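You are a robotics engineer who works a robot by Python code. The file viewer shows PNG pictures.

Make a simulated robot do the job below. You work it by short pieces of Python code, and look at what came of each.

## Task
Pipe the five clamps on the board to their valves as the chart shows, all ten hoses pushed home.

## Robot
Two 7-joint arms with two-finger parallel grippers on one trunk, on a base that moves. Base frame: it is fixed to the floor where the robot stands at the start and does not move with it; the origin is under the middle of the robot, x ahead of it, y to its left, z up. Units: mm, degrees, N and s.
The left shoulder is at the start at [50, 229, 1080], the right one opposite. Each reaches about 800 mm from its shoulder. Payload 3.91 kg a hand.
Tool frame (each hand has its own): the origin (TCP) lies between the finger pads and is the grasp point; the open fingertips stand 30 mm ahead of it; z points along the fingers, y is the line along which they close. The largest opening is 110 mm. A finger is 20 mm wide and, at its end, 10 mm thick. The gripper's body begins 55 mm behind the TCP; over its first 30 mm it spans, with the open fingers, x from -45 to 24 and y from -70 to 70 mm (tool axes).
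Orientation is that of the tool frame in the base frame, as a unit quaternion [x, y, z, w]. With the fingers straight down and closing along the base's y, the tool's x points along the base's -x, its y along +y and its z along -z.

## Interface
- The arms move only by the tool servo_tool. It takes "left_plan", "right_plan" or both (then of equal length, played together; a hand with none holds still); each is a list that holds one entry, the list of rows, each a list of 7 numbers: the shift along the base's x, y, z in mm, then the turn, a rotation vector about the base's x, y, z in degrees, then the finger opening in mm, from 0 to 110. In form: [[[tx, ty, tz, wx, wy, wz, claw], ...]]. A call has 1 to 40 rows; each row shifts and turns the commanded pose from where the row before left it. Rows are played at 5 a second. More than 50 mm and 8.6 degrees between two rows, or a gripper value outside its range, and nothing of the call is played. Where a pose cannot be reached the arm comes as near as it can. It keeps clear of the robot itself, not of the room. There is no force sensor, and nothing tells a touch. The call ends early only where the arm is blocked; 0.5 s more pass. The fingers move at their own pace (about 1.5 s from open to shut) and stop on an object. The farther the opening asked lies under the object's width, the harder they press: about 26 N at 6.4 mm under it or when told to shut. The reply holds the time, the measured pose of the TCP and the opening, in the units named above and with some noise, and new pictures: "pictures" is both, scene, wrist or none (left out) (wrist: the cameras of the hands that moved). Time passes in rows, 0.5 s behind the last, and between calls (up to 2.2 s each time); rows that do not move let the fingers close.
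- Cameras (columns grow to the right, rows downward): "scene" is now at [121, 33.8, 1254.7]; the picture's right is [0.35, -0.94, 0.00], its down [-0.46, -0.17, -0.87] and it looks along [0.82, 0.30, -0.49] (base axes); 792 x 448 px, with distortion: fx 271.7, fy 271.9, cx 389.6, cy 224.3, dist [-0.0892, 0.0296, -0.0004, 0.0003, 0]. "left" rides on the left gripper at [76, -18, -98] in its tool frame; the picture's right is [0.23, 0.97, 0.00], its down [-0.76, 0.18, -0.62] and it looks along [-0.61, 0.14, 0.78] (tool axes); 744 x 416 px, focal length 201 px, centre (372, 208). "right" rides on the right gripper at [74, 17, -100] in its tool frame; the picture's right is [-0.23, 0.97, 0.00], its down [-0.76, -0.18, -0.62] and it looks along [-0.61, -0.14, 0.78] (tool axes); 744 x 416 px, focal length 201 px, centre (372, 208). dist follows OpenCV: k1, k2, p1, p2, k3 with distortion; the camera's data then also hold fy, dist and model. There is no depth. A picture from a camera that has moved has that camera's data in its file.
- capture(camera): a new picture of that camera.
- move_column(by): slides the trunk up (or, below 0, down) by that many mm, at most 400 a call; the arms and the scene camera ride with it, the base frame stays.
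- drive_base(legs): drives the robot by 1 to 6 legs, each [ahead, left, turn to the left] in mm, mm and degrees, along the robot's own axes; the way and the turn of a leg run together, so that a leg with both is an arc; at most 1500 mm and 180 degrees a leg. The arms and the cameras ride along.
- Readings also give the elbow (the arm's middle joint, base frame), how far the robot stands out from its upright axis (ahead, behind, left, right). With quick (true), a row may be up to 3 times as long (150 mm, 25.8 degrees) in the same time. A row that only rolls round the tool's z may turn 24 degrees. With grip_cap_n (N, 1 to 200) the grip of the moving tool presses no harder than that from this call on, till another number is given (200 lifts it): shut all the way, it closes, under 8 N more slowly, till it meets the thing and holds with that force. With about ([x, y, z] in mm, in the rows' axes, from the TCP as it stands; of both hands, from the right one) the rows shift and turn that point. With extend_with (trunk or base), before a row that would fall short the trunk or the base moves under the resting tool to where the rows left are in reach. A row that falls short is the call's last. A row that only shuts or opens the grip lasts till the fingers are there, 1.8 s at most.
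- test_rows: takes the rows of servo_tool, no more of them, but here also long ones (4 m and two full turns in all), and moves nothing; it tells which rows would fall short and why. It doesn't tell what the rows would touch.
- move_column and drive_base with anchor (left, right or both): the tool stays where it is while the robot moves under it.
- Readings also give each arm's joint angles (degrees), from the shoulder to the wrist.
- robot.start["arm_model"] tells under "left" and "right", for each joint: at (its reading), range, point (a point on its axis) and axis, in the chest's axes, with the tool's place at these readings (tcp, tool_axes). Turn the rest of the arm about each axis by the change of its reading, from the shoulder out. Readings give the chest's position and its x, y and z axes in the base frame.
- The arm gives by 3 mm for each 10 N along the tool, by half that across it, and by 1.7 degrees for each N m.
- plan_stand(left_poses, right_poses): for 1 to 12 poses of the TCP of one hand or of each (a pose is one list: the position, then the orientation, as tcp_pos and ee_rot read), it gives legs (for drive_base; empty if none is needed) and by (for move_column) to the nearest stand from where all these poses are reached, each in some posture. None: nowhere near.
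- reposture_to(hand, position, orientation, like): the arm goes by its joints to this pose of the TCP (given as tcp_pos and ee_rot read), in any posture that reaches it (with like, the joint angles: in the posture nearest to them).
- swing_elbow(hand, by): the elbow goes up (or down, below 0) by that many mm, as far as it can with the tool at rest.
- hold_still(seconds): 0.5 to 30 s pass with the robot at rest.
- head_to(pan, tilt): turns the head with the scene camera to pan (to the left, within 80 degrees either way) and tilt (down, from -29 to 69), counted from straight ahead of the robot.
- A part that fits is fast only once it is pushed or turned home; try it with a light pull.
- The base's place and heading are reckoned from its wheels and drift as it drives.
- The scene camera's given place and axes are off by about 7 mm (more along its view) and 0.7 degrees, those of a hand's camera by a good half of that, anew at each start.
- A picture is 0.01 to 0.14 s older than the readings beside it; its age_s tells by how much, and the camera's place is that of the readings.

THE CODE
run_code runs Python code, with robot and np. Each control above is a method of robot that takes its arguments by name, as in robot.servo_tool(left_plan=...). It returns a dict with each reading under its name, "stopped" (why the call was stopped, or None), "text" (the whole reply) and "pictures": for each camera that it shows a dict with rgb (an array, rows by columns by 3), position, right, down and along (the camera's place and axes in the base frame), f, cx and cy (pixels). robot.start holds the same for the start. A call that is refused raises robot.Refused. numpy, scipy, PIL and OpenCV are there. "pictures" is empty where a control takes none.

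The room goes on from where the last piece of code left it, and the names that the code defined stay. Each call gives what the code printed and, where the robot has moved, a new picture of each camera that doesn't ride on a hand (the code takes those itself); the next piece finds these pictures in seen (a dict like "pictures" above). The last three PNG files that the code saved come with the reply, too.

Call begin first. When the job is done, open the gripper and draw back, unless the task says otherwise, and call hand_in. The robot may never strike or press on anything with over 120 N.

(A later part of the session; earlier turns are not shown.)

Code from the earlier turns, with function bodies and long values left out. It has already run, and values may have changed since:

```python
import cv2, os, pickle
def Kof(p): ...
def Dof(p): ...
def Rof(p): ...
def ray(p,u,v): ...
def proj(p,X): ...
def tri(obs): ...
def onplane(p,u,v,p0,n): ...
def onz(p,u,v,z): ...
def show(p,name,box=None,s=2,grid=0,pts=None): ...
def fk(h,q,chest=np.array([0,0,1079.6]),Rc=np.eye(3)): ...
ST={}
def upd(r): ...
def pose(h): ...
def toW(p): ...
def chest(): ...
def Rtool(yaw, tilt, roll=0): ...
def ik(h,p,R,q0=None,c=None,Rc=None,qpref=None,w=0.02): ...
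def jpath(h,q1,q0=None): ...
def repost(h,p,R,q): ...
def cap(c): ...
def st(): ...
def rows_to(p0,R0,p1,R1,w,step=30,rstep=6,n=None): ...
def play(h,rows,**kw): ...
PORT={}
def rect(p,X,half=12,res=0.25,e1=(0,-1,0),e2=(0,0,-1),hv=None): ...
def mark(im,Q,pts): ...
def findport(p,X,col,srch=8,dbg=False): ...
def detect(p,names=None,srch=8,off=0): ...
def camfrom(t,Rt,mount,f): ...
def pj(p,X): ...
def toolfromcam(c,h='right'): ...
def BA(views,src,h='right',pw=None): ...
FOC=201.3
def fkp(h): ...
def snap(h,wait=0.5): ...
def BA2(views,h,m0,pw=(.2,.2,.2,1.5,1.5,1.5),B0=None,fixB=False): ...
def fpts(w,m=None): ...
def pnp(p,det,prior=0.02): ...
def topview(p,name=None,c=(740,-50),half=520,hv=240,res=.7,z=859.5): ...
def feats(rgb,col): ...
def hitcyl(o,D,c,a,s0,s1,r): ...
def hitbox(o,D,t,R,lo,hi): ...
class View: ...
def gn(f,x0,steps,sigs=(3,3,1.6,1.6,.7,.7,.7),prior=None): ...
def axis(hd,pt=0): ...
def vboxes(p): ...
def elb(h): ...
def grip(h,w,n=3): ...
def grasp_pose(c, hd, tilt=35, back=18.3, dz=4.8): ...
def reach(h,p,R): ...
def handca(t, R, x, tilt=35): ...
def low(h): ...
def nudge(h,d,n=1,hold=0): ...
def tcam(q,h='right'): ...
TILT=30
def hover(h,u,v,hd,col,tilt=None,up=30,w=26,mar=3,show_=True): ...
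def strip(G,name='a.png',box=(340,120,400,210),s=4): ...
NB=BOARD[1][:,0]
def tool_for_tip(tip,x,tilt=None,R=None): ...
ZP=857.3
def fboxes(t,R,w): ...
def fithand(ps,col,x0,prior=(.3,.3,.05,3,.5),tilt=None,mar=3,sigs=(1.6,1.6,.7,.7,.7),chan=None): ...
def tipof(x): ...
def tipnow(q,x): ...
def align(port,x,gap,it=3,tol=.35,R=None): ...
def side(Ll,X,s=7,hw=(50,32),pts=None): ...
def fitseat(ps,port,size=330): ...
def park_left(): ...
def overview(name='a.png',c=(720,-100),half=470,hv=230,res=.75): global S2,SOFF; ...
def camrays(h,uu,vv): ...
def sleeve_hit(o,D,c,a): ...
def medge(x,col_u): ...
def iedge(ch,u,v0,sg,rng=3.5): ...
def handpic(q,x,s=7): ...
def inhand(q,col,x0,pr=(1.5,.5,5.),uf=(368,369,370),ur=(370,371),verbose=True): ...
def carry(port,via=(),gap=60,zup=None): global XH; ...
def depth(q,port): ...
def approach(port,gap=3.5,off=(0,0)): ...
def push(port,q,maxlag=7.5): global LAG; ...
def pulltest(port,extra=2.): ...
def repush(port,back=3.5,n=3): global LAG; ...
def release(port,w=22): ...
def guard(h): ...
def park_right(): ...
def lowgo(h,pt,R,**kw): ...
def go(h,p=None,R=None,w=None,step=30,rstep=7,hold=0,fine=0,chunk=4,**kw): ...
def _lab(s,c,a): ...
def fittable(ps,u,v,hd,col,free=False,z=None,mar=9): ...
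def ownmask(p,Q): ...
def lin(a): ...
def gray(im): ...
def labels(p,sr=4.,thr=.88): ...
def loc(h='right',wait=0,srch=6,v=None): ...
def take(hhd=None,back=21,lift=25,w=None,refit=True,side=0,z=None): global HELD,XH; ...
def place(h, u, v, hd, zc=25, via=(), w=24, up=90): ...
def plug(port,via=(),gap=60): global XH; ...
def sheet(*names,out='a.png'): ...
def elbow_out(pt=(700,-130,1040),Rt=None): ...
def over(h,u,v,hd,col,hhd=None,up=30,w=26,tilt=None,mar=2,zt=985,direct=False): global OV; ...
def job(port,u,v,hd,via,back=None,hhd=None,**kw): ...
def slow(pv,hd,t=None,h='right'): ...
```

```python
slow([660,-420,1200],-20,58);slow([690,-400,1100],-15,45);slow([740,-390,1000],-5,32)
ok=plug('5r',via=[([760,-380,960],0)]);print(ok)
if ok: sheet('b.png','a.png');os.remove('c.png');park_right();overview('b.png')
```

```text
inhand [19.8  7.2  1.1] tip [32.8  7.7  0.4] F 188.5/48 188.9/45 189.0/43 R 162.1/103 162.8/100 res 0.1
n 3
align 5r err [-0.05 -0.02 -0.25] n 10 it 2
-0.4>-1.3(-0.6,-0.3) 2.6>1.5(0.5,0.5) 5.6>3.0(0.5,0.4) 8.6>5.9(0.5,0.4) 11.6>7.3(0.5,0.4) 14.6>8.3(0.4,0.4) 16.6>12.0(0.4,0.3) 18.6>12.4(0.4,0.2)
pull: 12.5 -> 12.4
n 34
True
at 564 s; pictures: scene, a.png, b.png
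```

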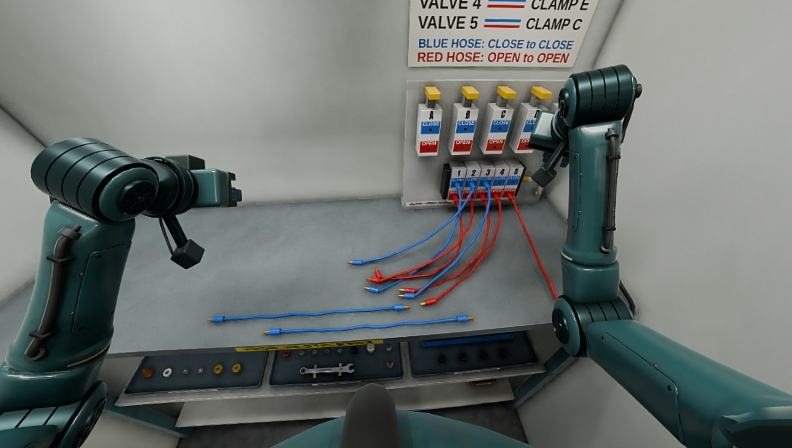

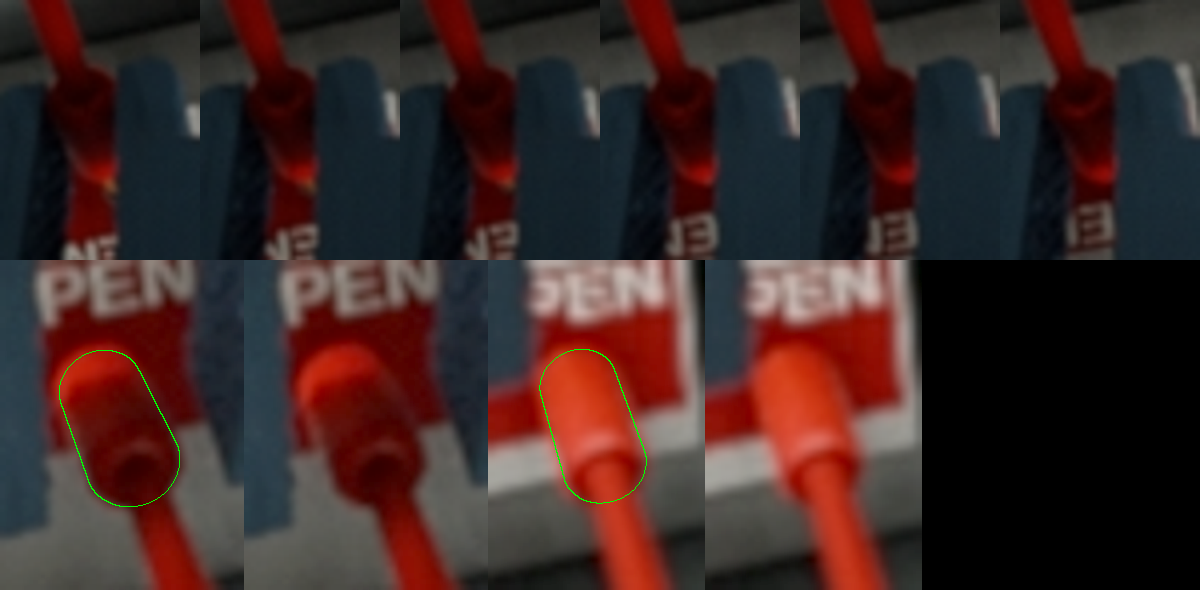

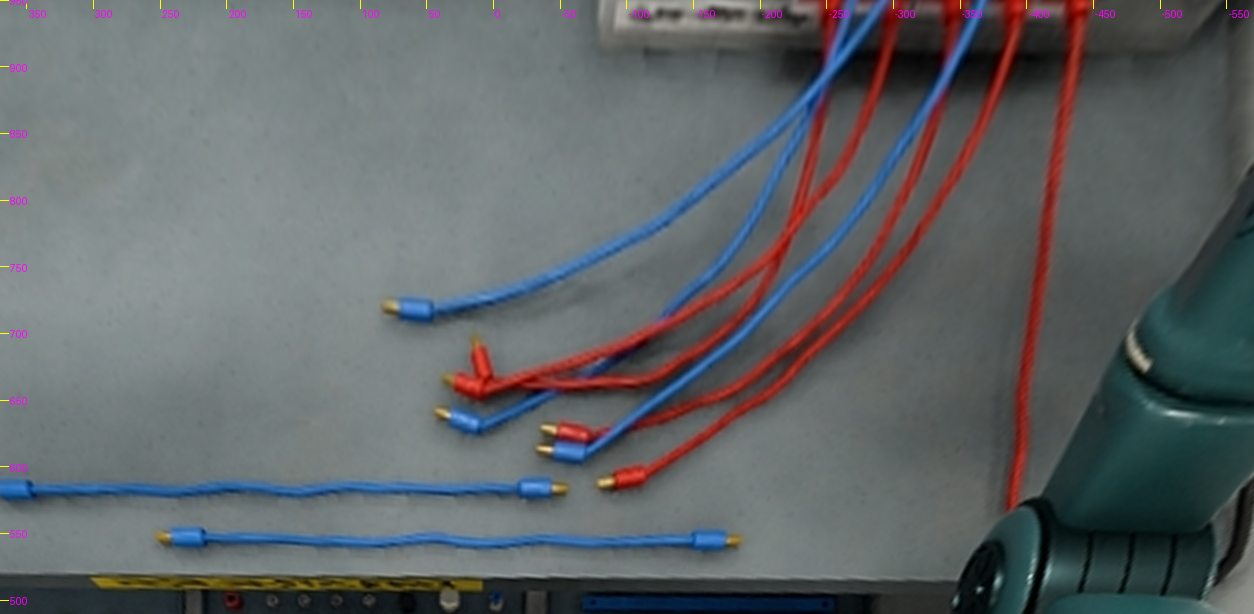

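```python
for hd in(-90,-80,-70): print(hd,reach('right',*grasp_pose([545,-175,ZP],hd,30)))
print(over('right',545,-175,-90,'b',hhd=-72,w=30,zt=960));st()
```

```text
-90 (array([   7.,  -20.,  -11.,  102.,  -52., -112.,   84.]), np.float64(8.1), array([ 261., -101.,  945.]))
-80 (array([   5.,  -17.,  -15.,  106.,  -49., -112.,   78.]), np.float64(0.0), array([ 251., -116.,  938.]))
-70 (array([   3.,  -11.,  -20.,  111.,  -42., -112.,   73.]), np.float64(0.0), array([ 242., -148.,  928.]))
short [8.4, -2.5, -25.9, 126.6, -39.2, -115.1, 47.5] 
short [8.3, -2.5, -25.9, 126.6, -39.2, -115.0, 47.5] 
short [8.3, -2.5, -25.9, 126.6, -39.2, -115.0, 47.5] 
short [8.3, -2.5, -25.9, 126.6, -39.2, -115.0, 47.5] 
short [8.3, -2.5, -25.9, 126.6, -39.2, -115.0, 47.5] 
Traceback (most recent call last):
  File "code77", line 3, in <module>
    print(over('right',545,-175,-90,'b',hhd=-72,w=30,zt=960));st()
          ~~~~^^^^^^^^^^^^^^^^^^^^^^^^^^^^^^^^^^^^^^^^^^^^^^
  File "code70", line 14, in over
    go(h,[p[0],p[1],zt],Rtool(float(np.clip(hhd,-45,110)) if h=='right' else hhd,tilt+8),w=w)
    ~~^^^^^^^^^^^^^^^^^^^^^^^^^^^^^^^^^^^^^^^^^^^^^^^^^^^^^^^^^^^^^^^^^^^^^^^^^^^^^^^^^^^^^^^
  File "code56", line 23, in go
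    else: raise Exception('short')
          ^^^^^^^^^^^^^^^^^^^^^^^^
Exception: short
at 572 s; pictures: scene
```

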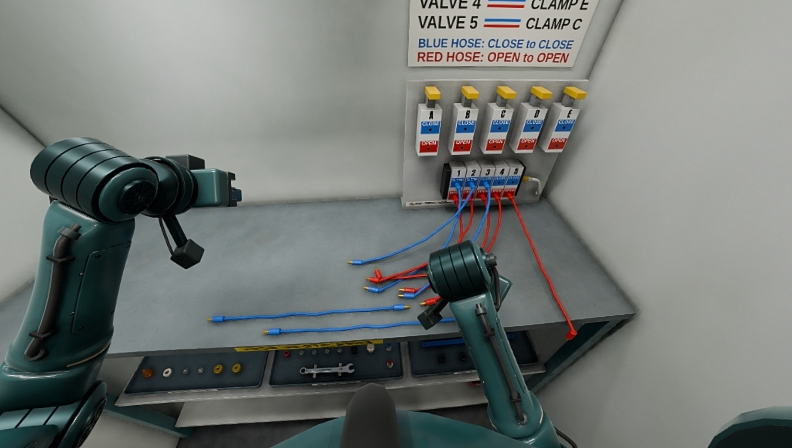

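```python
go('right',[640,-260,1020],Rtool(-25,42));park_right()
print(reach('right',*grasp_pose([615,-255,ZP],-70,30)),reach('left',*grasp_pose([615,-255,ZP],-70,30)))
if over('left',545,-175,-90,'b',zt=960):
    take(back=17,lift=15);st()
```

```text
(array([  16.,    7.,  -18.,  102.,  -20., -112.,   78.]), np.float64(0.0), array([ 312., -242.,  940.])) (array([ 55., -20., -75.,  50.,  50., -58.,  -5.]), np.float64(0.0), array([ 439.,  125., 1071.]))
fit [ 544.8 -171.8  857.4] -90.8 45
refit [ 544.5 -171.4  857.4] -90.6 83
low [ 545.5 -153.9  850.3] want [ 544.7 -154.4  850.4]
w 11.7 11.7
left [ 545.4 -148.6  895.6] z [-0.01 -0.49 -0.87] w 11.7 q [41.5, -3.9, -62.8, 81.7, 48.3, -76.9, -25.0] elb [ 415.  209. 1006.]
right [ 688.4 -331.9 1149.4] z [ 0.58 -0.41 -0.71] w 30.6 q [43.5, 8.3, 2.6, 111.0, -17.7, -113.5, 16.0] elb [ 436. -253. 1021.]
t 590.4 out [568.0, 295.0, 295.0, 390.0] base [140.7, 63.9, 17.6] chest [ 154.    17.3 1231. ]
at 590 s; pictures: scene, b.png, a.png
```

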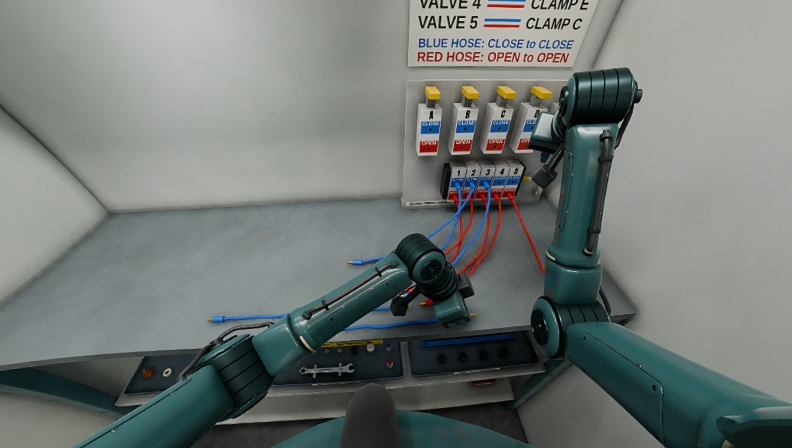

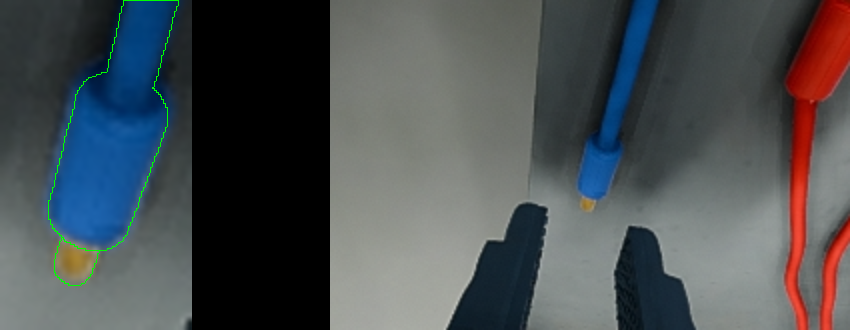

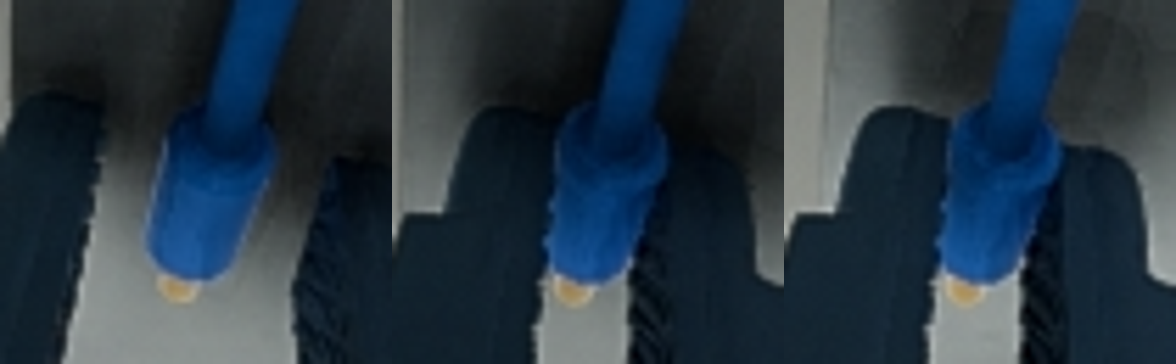

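```python
go('right',[740,-410,1130],Rtool(-15,42));print(elb('right').round())
place('left',618,-252,-60,zc=14,via=[([565,-205,900],-78)])
go('left',[600,-60,1000],Rtool(-55,35));park_left();overview('b.png')
```

```text
[ 436. -307. 1042.]
w 11.6
at 605 s; pictures: scene, b.png
```

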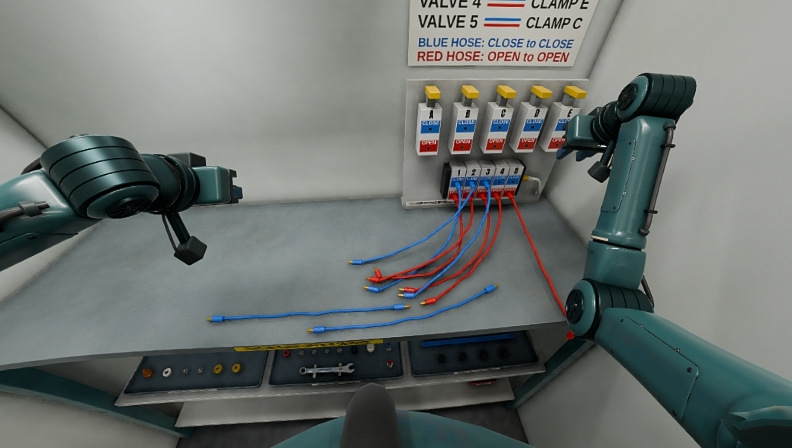

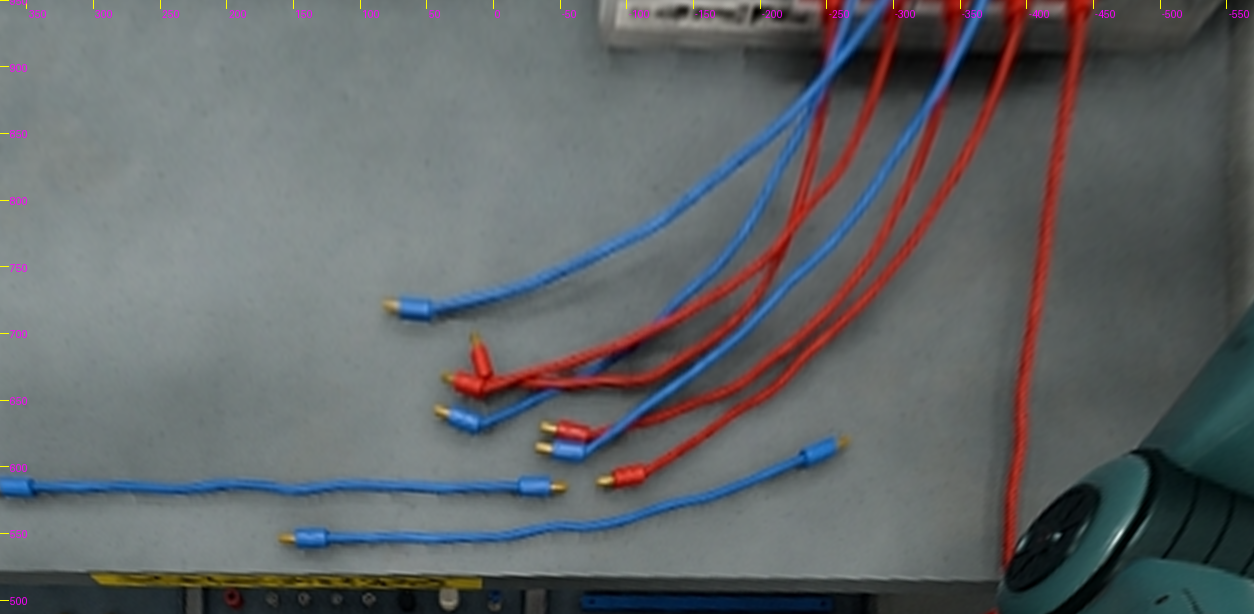

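```python
def park_right():
    p,R=fkp('right')
    if p[2]<1040: go('right',[min(p[0],760),p[1],1060],None,chunk=3)
    go('right',[720,-370,1140],Rtool(-25,45),chunk=3)
job('4b',614,-255,-63,[([625,-330,940],-60),([650,-430,980],-45),([720,-370,1015],-10)],zt=960)
```

```text
fit [ 616.5 -255.1  857.4] -68.4 28
refit [ 616.8 -257.5  857.4] -67.7 165
low [ 609.2 -238.3  851.6] want [ 608.6 -237.6  849.7]
w 11.5 11.5
inhand [18.2  6.7  1.3] tip [31.2  7.4  0.4] F 187.4/118 187.5/122 187.5/131 R 160.3/58 160.9/50 res 0.6
inhand [18.9  6.8 -0.7] tip [31.9  6.5  0.4] F 186.7/83 187.3/107 188.4/139 R 160.9/35 164.2/28 res 2.4
n 9
align 4b err [-0.11  0.09 -0.03] n 22 it 1
-0.4>-0.5(-0.4,-0.5) 2.6>3.3(0.4,-0.5) 5.6>5.8(0.3,-0.6) 8.6>8.5(0.4,-0.7) 10.6>8.9(0.3,-0.7) 12.6>9.7(0.3,-0.7) 14.6>10.6(0.3,-0.7) 16.6>14.6(0.3,-0.7) 18.6>14.7(0.3,-0.8)
pull: 14.7 -> 14.7
n 34
True
at 643 s; pictures: scene, a.png, b.png
```

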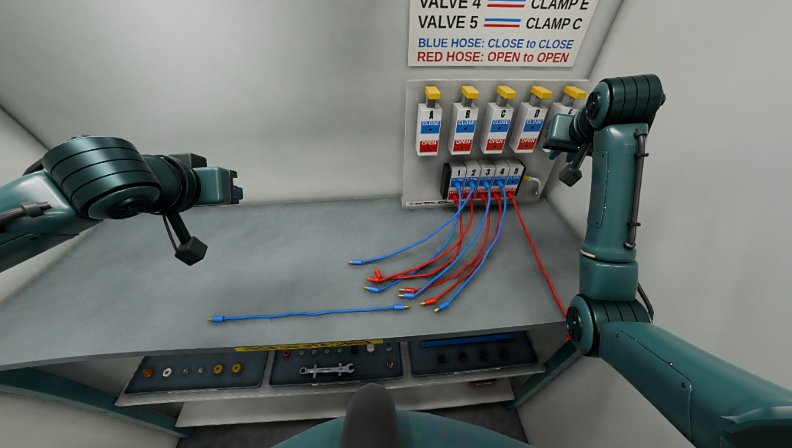

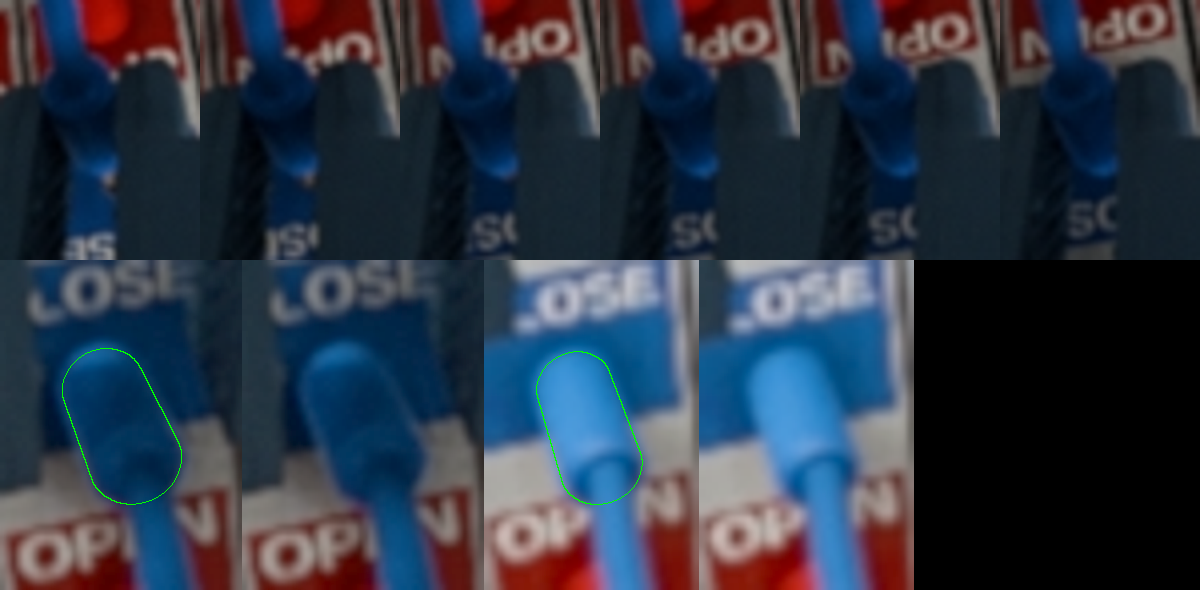

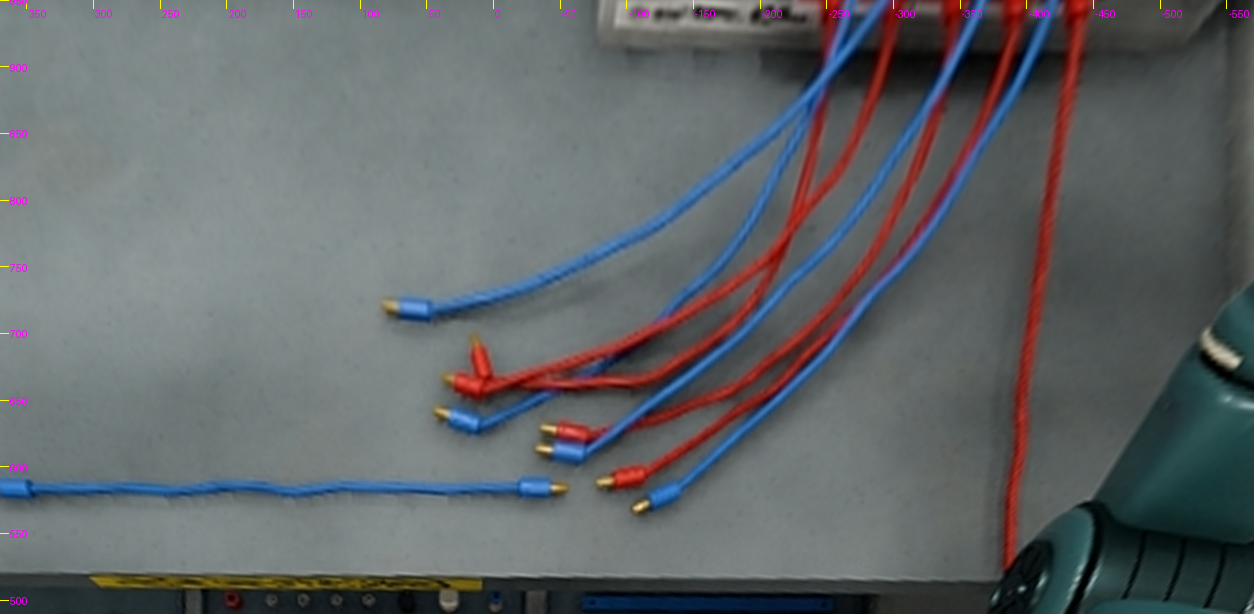

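```python
go('right',[740,-410,1130],Rtool(-15,42))
if over('left',584,-43,-90,'b',zt=960,w=22):
    take(back=17,lift=25)
    place('left',615,-262,-58,zc=14,via=[([550,-60,905],-95),([545,-180,905],-88),([570,-215,900],-72)])
    go('left',[600,-60,1000],Rtool(-55,35));park_left();sheet('b.png','a.png');overview('b.png')
```

```text
fit [586.6 -43.  857.4] -90.9 34
refit [585.9 -42.7 857.4] -90.8 76
low [586.5 -25.6 851.5] want [586.1 -25.7 850.4]
w 11.3 11.3
w 11.3
at 673 s; pictures: scene, a.png, b.png
```

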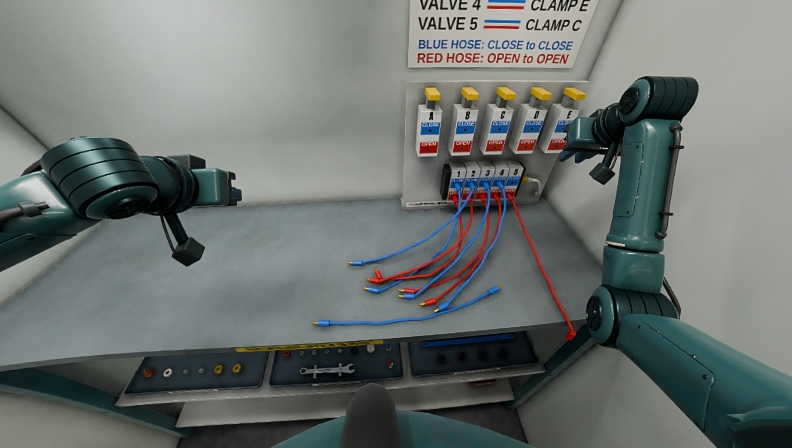

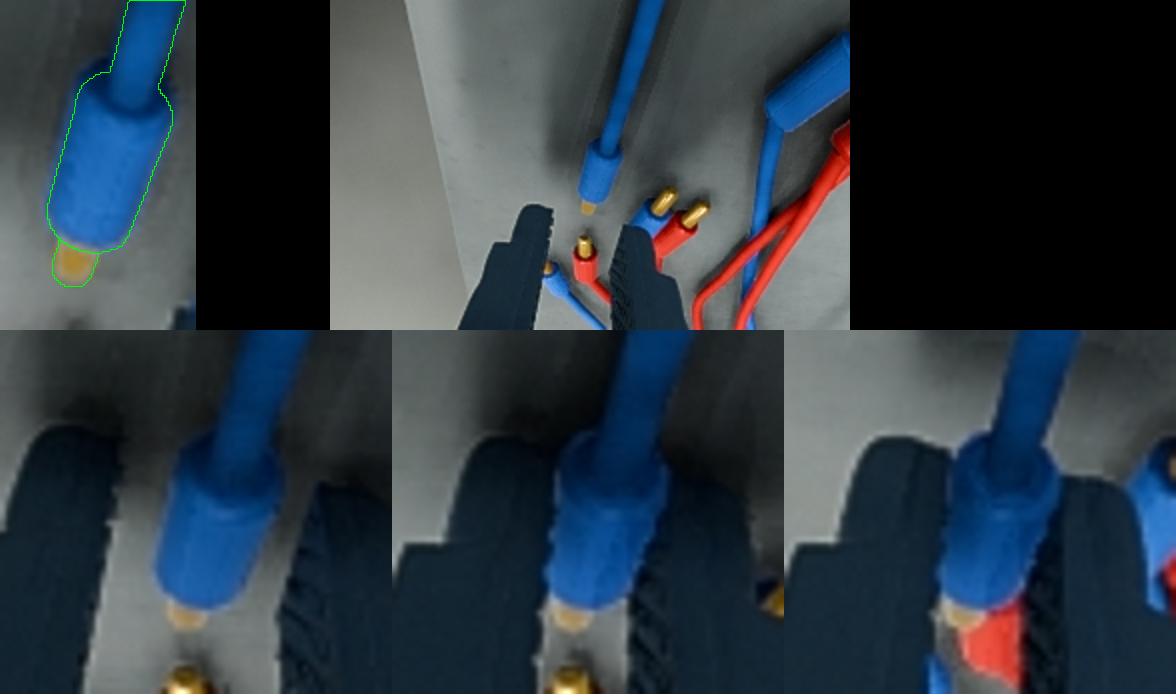

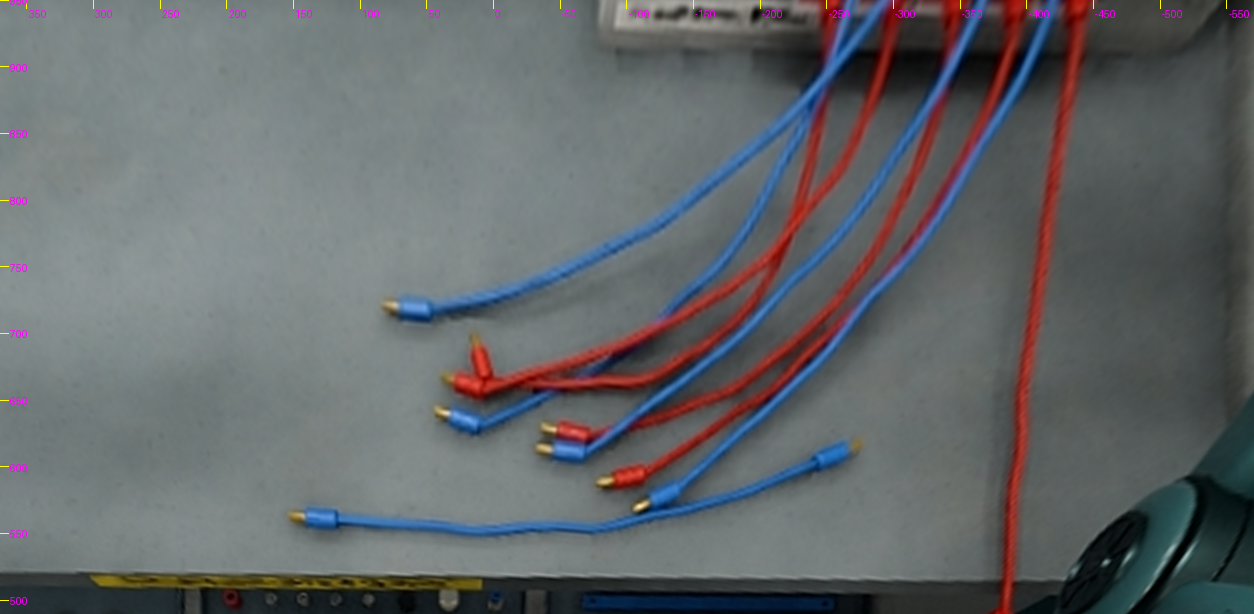

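```python
def feats(rgb,col):
    f=rgb.astype(float);R,G,B=f[...,0],f[...,1],f[...,2]
    if col=='r': a=np.clip(((R-G)/(R+25)-.08)/.42,0,1)*np.clip(1.6-(G-B)/(R+25)*7,0,1)
    else: a=np.clip(((B-R)/(B+25)-.08)/.38,0,1)*np.clip((B-G-10)/18,0,1)*np.clip((B-30)/25,0,1)
    b=np.clip(((G-B)/(R+25)-.05)/.17,0,1)
    return np.stack([a,b],-1)
job('5b',614,-264,-68,[([610,-340,940],-65),([630,-460,1000],-45),([710,-420,1020],-10)],zt=960,back=22)
```

```text
fit [ 613.  -261.3  857.4] -67.4 29
refit [ 613.5 -262.4  857.4] -67.1 17
low [ 604.  -242.6  850.1] want [ 604.9 -242.1  849.7]
w 11.3 11.3
inhand [21.2  7.3  1.9] tip [34.2  8.2  0.4] F 189.5/99 189.8/102 190.0/106 R 163.0/62 163.6/63 res 0.3
inhand [21.7  7.2  2.1] tip [34.7  8.3  0.4] F 189.3/95 189.3/76 191.2/92 R 163.2/92 163.9/120 res 3.3
n 13
align 5b err [0.64 0.   0.28] n 25 it 1
-1.1>-1.0(-0.1,-0.4) 1.9>1.3(-0.1,-0.5) 4.9>4.0(0.0,-0.3) 7.9>6.5(0.4,-0.3) 10.9>7.6(0.3,-0.2) 12.9>8.9(0.3,-0.4) 14.9>10.2(0.3,-0.7) 16.9>12.9(0.3,-0.9) 18.9>14.6(0.3,-0.9) 20.9>15.0(0.2,-0.9)
pull: 15.0 -> 14.9
n 34
True
at 713 s; pictures: scene, a.png, b.png
```

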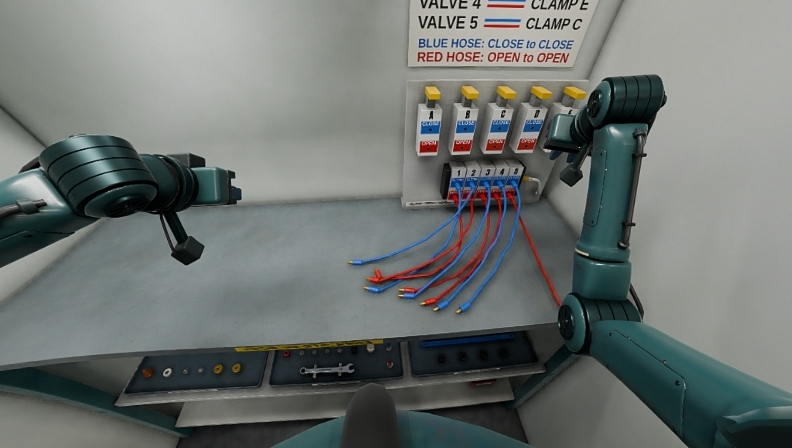

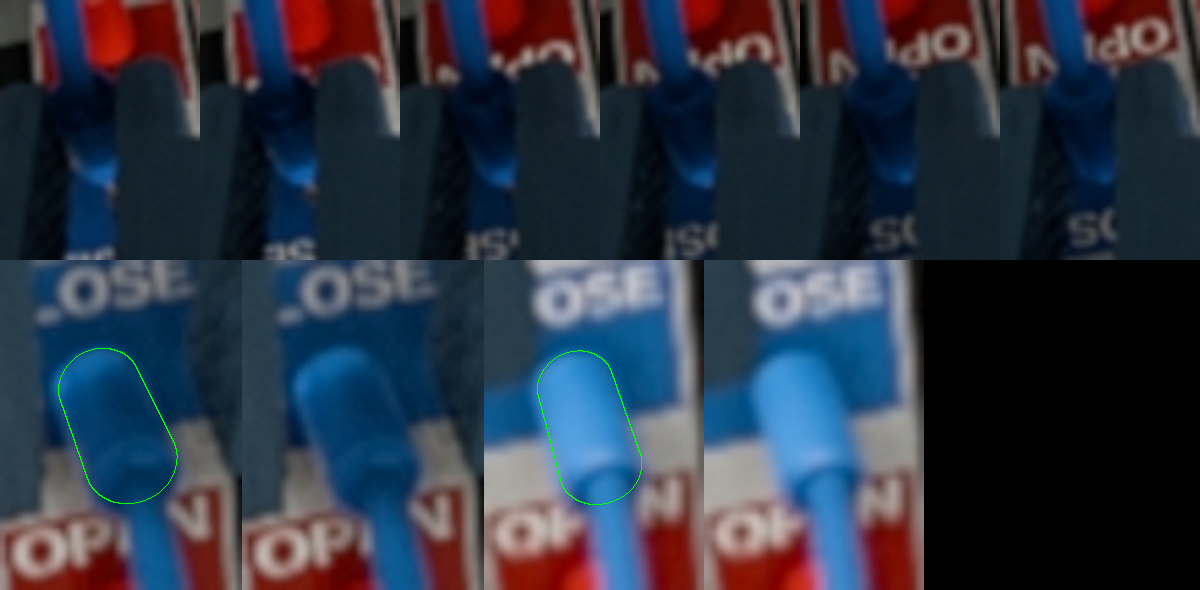

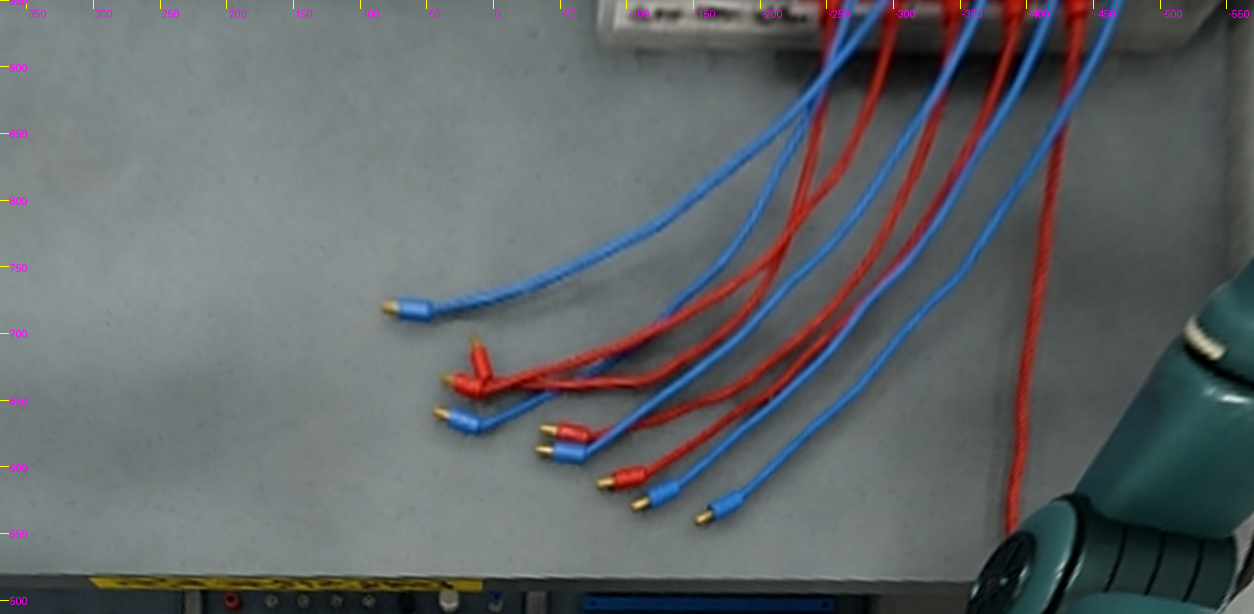

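```python
def overlay(p,ports,box=None,s=5,out=0.,pad=14):
    if box is None:
        uv=pj(p,np.array([PORT[k]-NB*d for k in ports for d in(0,24)]));box=(max(0,int(uv[:,0].min()-pad)),max(0,int(uv[:,1].min()-pad)),min(744,int(uv[:,0].max()+pad)),min(416,int(uv[:,1].max()+pad)))
    s=min(s,1400/(box[2]-box[0]))
    im=np.array(show(p,None,box=box,s=s));kx=im.shape[1]/(box[2]-box[0]);ky=im.shape[0]/(box[3]-box[1])
    uu,vv=np.meshgrid(box[0]+(np.arange(im.shape[1])+.5)/kx-.5,box[1]+(np.arange(im.shape[0])+.5)/ky-.5)
    D=np.stack([(uu-371.5)/FOC,(vv-207.5)/FOC,np.ones_like(uu)],-1).reshape(-1,3)@Rof(p).T;im=(255*(im/255.)**.8).astype(np.uint8)
    for k in ports:
        L=sleeve_hit(p['position'],D,PORT[k]-NB*out,NB).reshape(uu.shape);im[((L!=np.roll(L,1,0))|(L!=np.roll(L,1,1)))&((np.indices(L.shape).sum(0)//3)%2==0)]=(0,255,0)
    return im[::-1,::-1]
VP=[n+c for n in '12345' for c in 'rb']
go('left',[700,60,1080],Rtool(0,45),w=110);go('left',[800,-40,1040],Rtool(-15,42))
Ll=loc('left',.5);print(Ll['n'],Ll['e'],Ll['x']);show(overlay(Ll,VP),'a.png',s=1)
go('left',[700,60,1080],Rtool(0,45),w=26);park_left()
go('right',[790,-400,1040],Rtool(-55,32),w=100);q=loc('right',.5);print(q['n'],q['e'],q['x']);show(overlay(q,VP[4:]),'b.png',s=1)
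```

```text
21 0.07742959861657052 [ 0.16  1.67  3.21  0.19  0.03 -0.03]
9 0.11875388926745493 [-0.76 -0.07 -0.66 -0.04  0.09 -0.05]
at 724 s; pictures: scene, a.png, b.png
```

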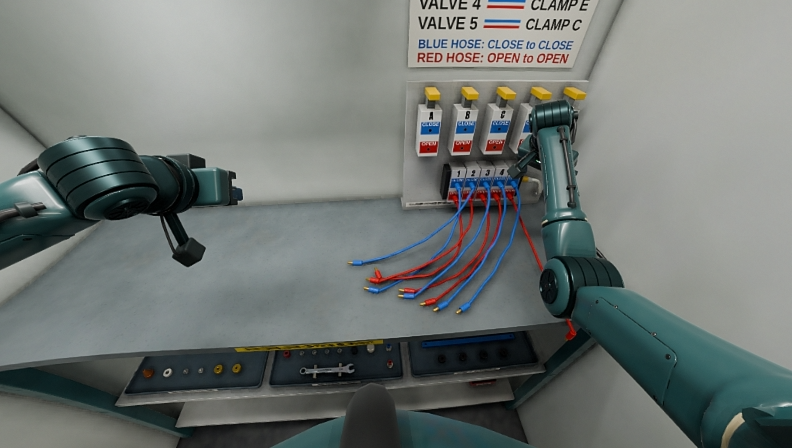

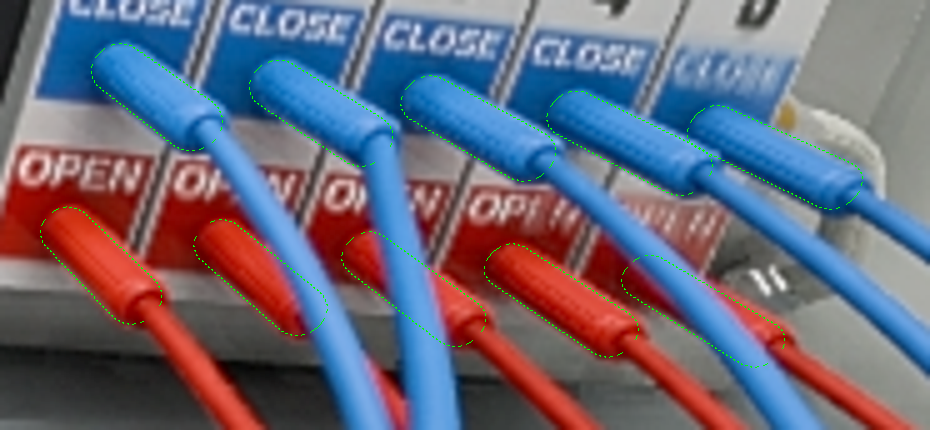

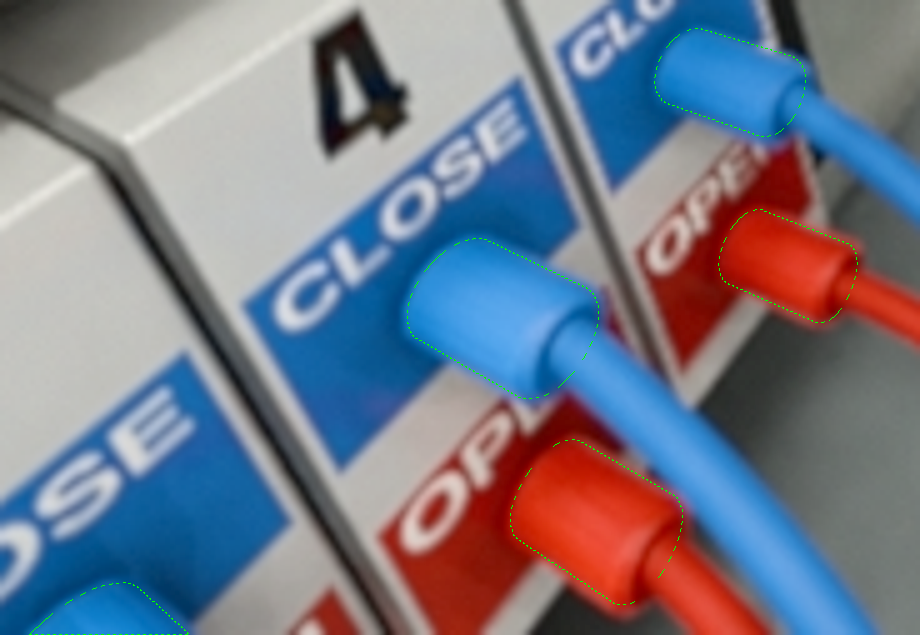

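```python
go('right',[720,-330,1060],Rtool(-10,35),w=100)
go('right',[660,-130,990],Rtool(20,5));Va=snap('right');st()
go('right',[640,-40,980],Rtool(80,10));Vb=snap('right');st()
show(Va,'a.png',box=(100,0,744,260),s=2.2,grid=50);show(Vb,'b.png',box=(50,0,694,260),s=2.2,grid=50)
```

```text
left [ 648.3  258.9 1132.6] z [ 0.77  0.   -0.64] w 25.6 q [65.4, 60.2, -56.7, 128.3, 43.7, -81.7, 60.4] elb [ 358.  506. 1173.]
right [ 659.9 -131.   988.4] z [ 0.08  0.03 -1.  ] w 99.9 q [47.1, 19.6, -35.8, 93.3, 42.8, -115.3, 20.9] elb [ 433. -302. 1040.]
t 729.5 out [547.0, 295.0, 558.0, 392.0] base [140.7, 63.9, 17.6] chest [ 155.    16.6 1230.8]
left [ 648.3  258.9 1132.6] z [ 0.77  0.   -0.64] w 25.6 q [65.4, 60.2, -56.7, 128.3, 43.7, -81.7, 60.4] elb [ 358.  506. 1173.]
right [637.6 -39.1 982.5] z [ 0.03  0.17 -0.98] w 99.9 q [58.1, 21.1, -57.1, 91.7, 63.5, -99.1, -21.5] elb [ 465. -306. 1084.]
t 733.0 out [549.0, 295.0, 558.0, 396.0] base [140.7, 63.9, 17.6] chest [ 155.    16.6 1230.9]
at 733 s; pictures: scene, a.png, b.png
```

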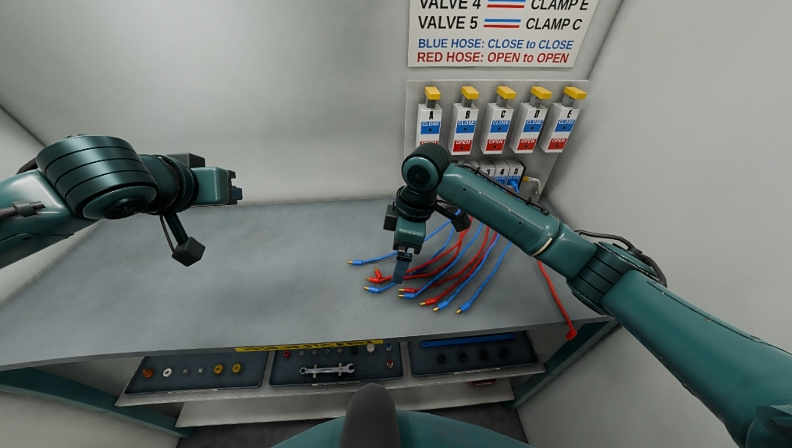

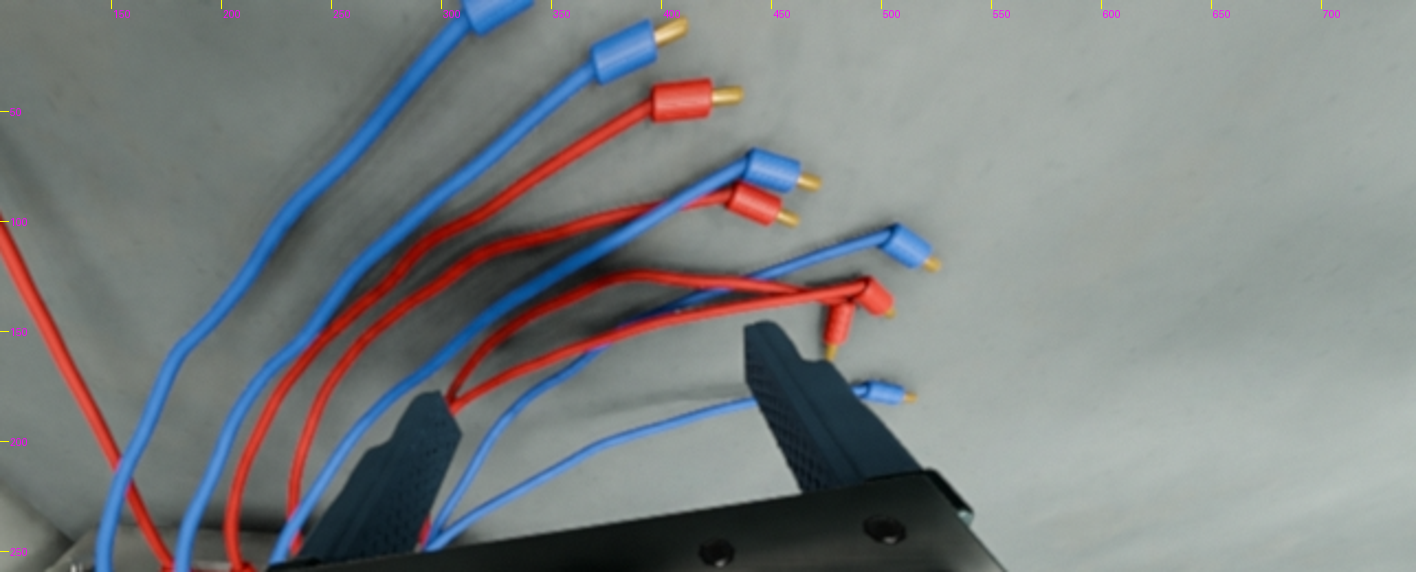

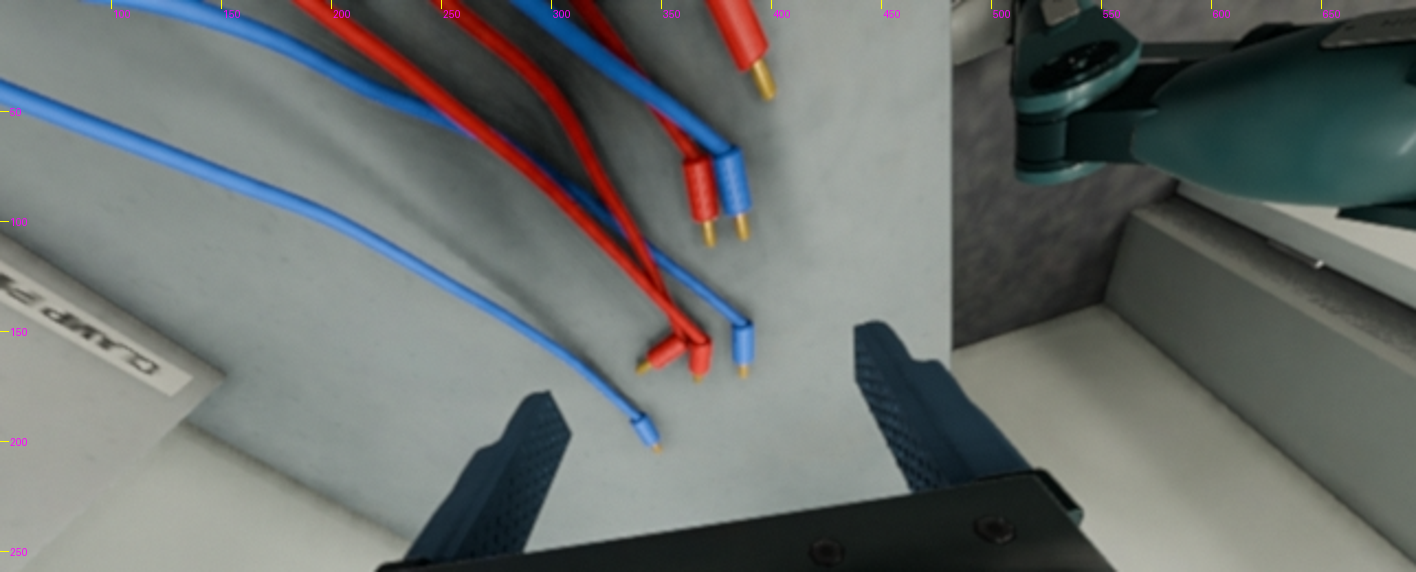

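```python
def curve3(pa,ua,pb,ub):
    ub=np.array(ub,float);t=np.linspace(0,len(ub)-1,400);B=np.c_[np.interp(t,range(len(ub)),ub[:,0]),np.interp(t,range(len(ub)),ub[:,1])];out=[]
    for u,v in ua:
        zs=np.arange(850,1000,.5);X=np.array([onz(pa,u,v,z) for z in zs]);ok=(X-pb['position'])@pb['along']>10
        d=np.linalg.norm(proj(pb,X)[:,None]-B[None],axis=2).min(1);d[~ok]=1e3;i=d.argmin();out.append(X[i]);print(X[i].round(1),d[i].round(1))
    return np.array(out)
da=lambda L:[(x/2.2+100-.5,y/2.2-.5) for x,y in L];db=lambda L:[(x/2.2+50-.5,y/2.2-.5) for x,y in L]
print('3b');C3b=curve3(Va,da([(745,168),(700,189),(660,210),(610,243),(560,272)]),Vb,db([(730,152),(650,103),(600,66),(560,35),(520,2)]))
print('3r');curve3(Va,da([(728,197),(690,204),(630,213)]),Vb,db([(698,155),(660,110),(620,55),(585,2)]))
print('1r');curve3(Va,da([(790,289),(700,279),(640,275),(590,290),(540,318)]),Vb,db([(662,290),(620,215),(570,125),(545,88),(500,48),(445,2)]))
print('2r');curve3(Va,da([(860,290),(780,300),(680,316),(580,347)]),Vb,db([(703,340),(640,270),(560,192),(470,125),(380,55),(305,2)]))
for nm,(u,v,hd) in dict(b3=(613,-42,85),r2=(665,28,72),b1=(640,35,68),b2=(718,72,85),r1=(685,13,12),b5=(562,-162,118),x=(600,60,100),y=(700,40,60)).items(): print(nm,reach('right',*grasp_pose([u,v,ZP],hd,30)))
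```

```text
3b
[610.5 -72.7 874. ] 0.2
[624.5 -83.4 850. ] 0.6
[ 635.2 -100.1  850. ] 2.8
[ 652.  -122.1  852. ] 0.0
[ 669.8 -146.2  850. ] 24.0
3r
[621.  -76.9 876. ] 0.1
[627.8 -89.7 865. ] 0.1
[ 636.2 -114.9  857.5] 0.0
1r
[664.5 -23.5 852.5] 0.0
[665.4 -72.1 850. ] 0.4
[ 665.6 -104.6  853. ] 0.1
[ 670.8 -130.2  866. ] 0.0
[ 696.7 -156.1  850. ] 26.6
2r
[649.7  -6.5 884. ] 0.1
[657.7 -42.2 885.5] 0.1
[673.3 -85.3 879.5] 0.2
[ 701.  -132.6  870. ] 0.2
b3 (array([ 27.,  22., -33.,  96.,  56., -87., -48.]), np.float64(0.0), array([ 355., -317.,  979.]))
r2 (array([ 35.,  13., -41.,  85.,  48., -79., -32.]), np.float64(0.0), array([ 395., -267.,  990.]))
b1 (array([ 31.,  14., -42.,  93.,  43., -79., -23.]), np.float64(0.0), array([ 378., -272.,  979.]))
b2 (array([ 48.,   1., -40.,  56.,  53., -77., -54.]), np.float64(0.0), array([ 449., -200., 1036.]))
r1 (array([ 31.,   6., -47.,  92.,   9., -84.,  37.]), np.float64(0.0), array([ 377., -231.,  971.]))
b5 (array([  24.,   30.,  -22.,   92.,   68., -106.,  -89.]), np.float64(0.0), array([ 338., -361.,  992.]))
x (array([ 36.,  11., -45.,  85.,  57., -86., -54.]), np.float64(0.0), array([ 401., -255.,  992.]))
y (array([ 38.,   9., -42.,  80.,  41., -75., -20.]), np.float64(0.0), array([ 408., -248.,  997.]))
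at 733 s; pictures: none, as the robot has not moved
```

```python
go('right',[585,-160,960],Rtool(45,32));Vc=snap('right');print(Vc['position'],Va['position'])
show(Vc,'a.png',box=(50,0,694,260),s=2.2,grid=50,pts=pj(Vc,[onz(Va,*da([(610,243)])[0],z) for z in(855,865,875,885)]))
```

```text
[ 488.9  -226.81 1010.49] [ 577.96 -137.73 1085.06]
at 737 s; pictures: scene, a.png
```

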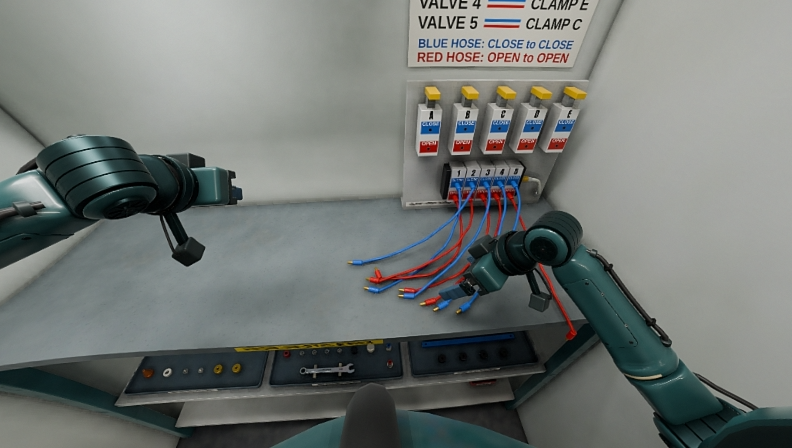

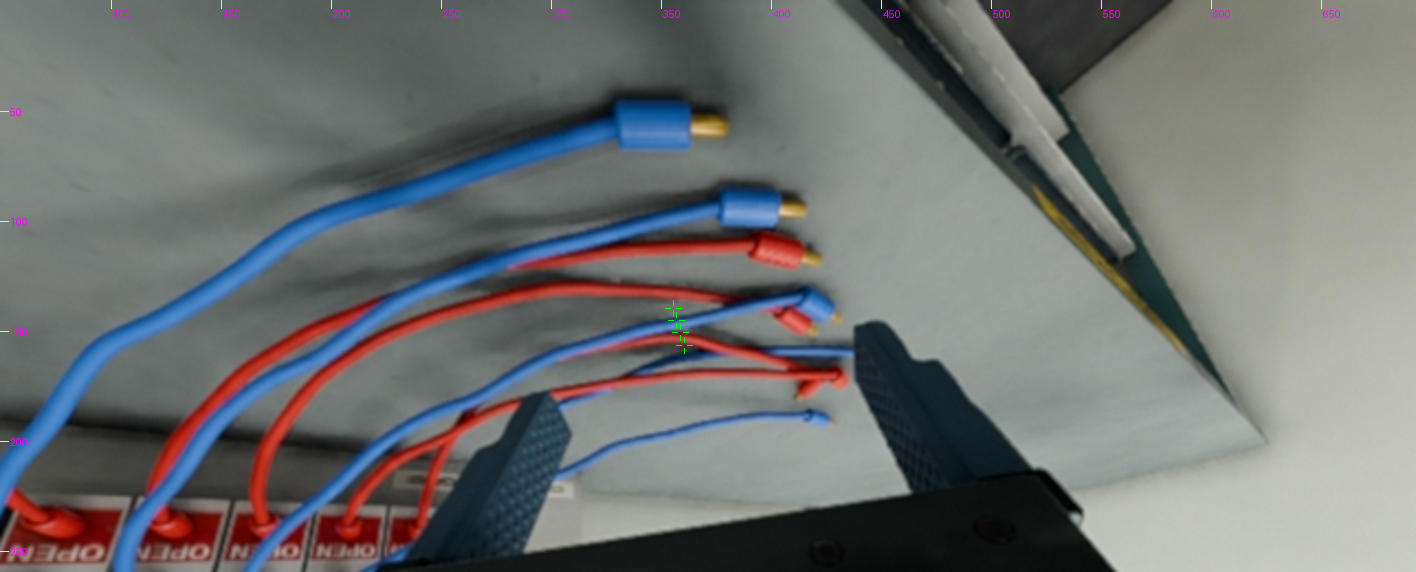

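```python
print('3b');C3b=curve3(Va,da([(745,168),(700,189),(660,210),(610,243),(560,272),(490,315),(440,362)]),Vc,db([(803,299),(740,310),(680,324),(620,337),(560,354),(510,380),(475,399),(425,417),(370,455)]))
print('3r');curve3(Va,da([(690,204),(630,213),(560,232),(490,252),(430,290)]),Vc,db([(775,308),(730,298),(660,291),(560,290),(480,305),(400,328),(330,365)]))
print('1r');curve3(Va,da([(790,289),(700,279),(640,275),(590,290),(540,318)]),Vc,db([(810,371),(760,358),(690,339),(640,341),(590,350)]))
print('2r');curve3(Va,da([(860,290),(780,300),(680,316),(580,347)]),Vc,db([(838,376),(760,375),(690,375),(620,382),(555,393)]));
```

```text
3b
[612.9 -68.  858.5] 0.1
[622.2 -86.2 862. ] 0.1
[ 631.5 -102.6  865.5] 0.3
[ 646.8 -123.2  868.5] 0.3
[ 661.  -145.4  872.5] 0.1
[ 681.  -177.5  883. ] 0.3
[ 702.3 -200.9  895. ] 0.1
3r
[630.2 -87.3 854. ] 0.2
[ 636.9 -114.6  854.5] 0.2
[ 648.9 -147.   854.5] 0.2
[ 660.5 -180.4  858.5] 0.2
[ 680.9 -210.9  863. ] 0.2
1r
[661.3 -27.7 861. ] 0.1
[660.6 -75.8 863. ] 0.2
[ 662.1 -106.   862.5] 0.1
[ 671.5 -130.1  864.5] 0.0
[ 688.1 -154.8  867. ] 0.1
2r
[657.5   7.9 862. ] 0.0
[665.1 -33.4 867. ] 0.0
[676.8 -83.4 872. ] 0.1
[ 697.  -132.8  877. ] 0.2
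at 737 s; pictures: none, as the robot has not moved
```

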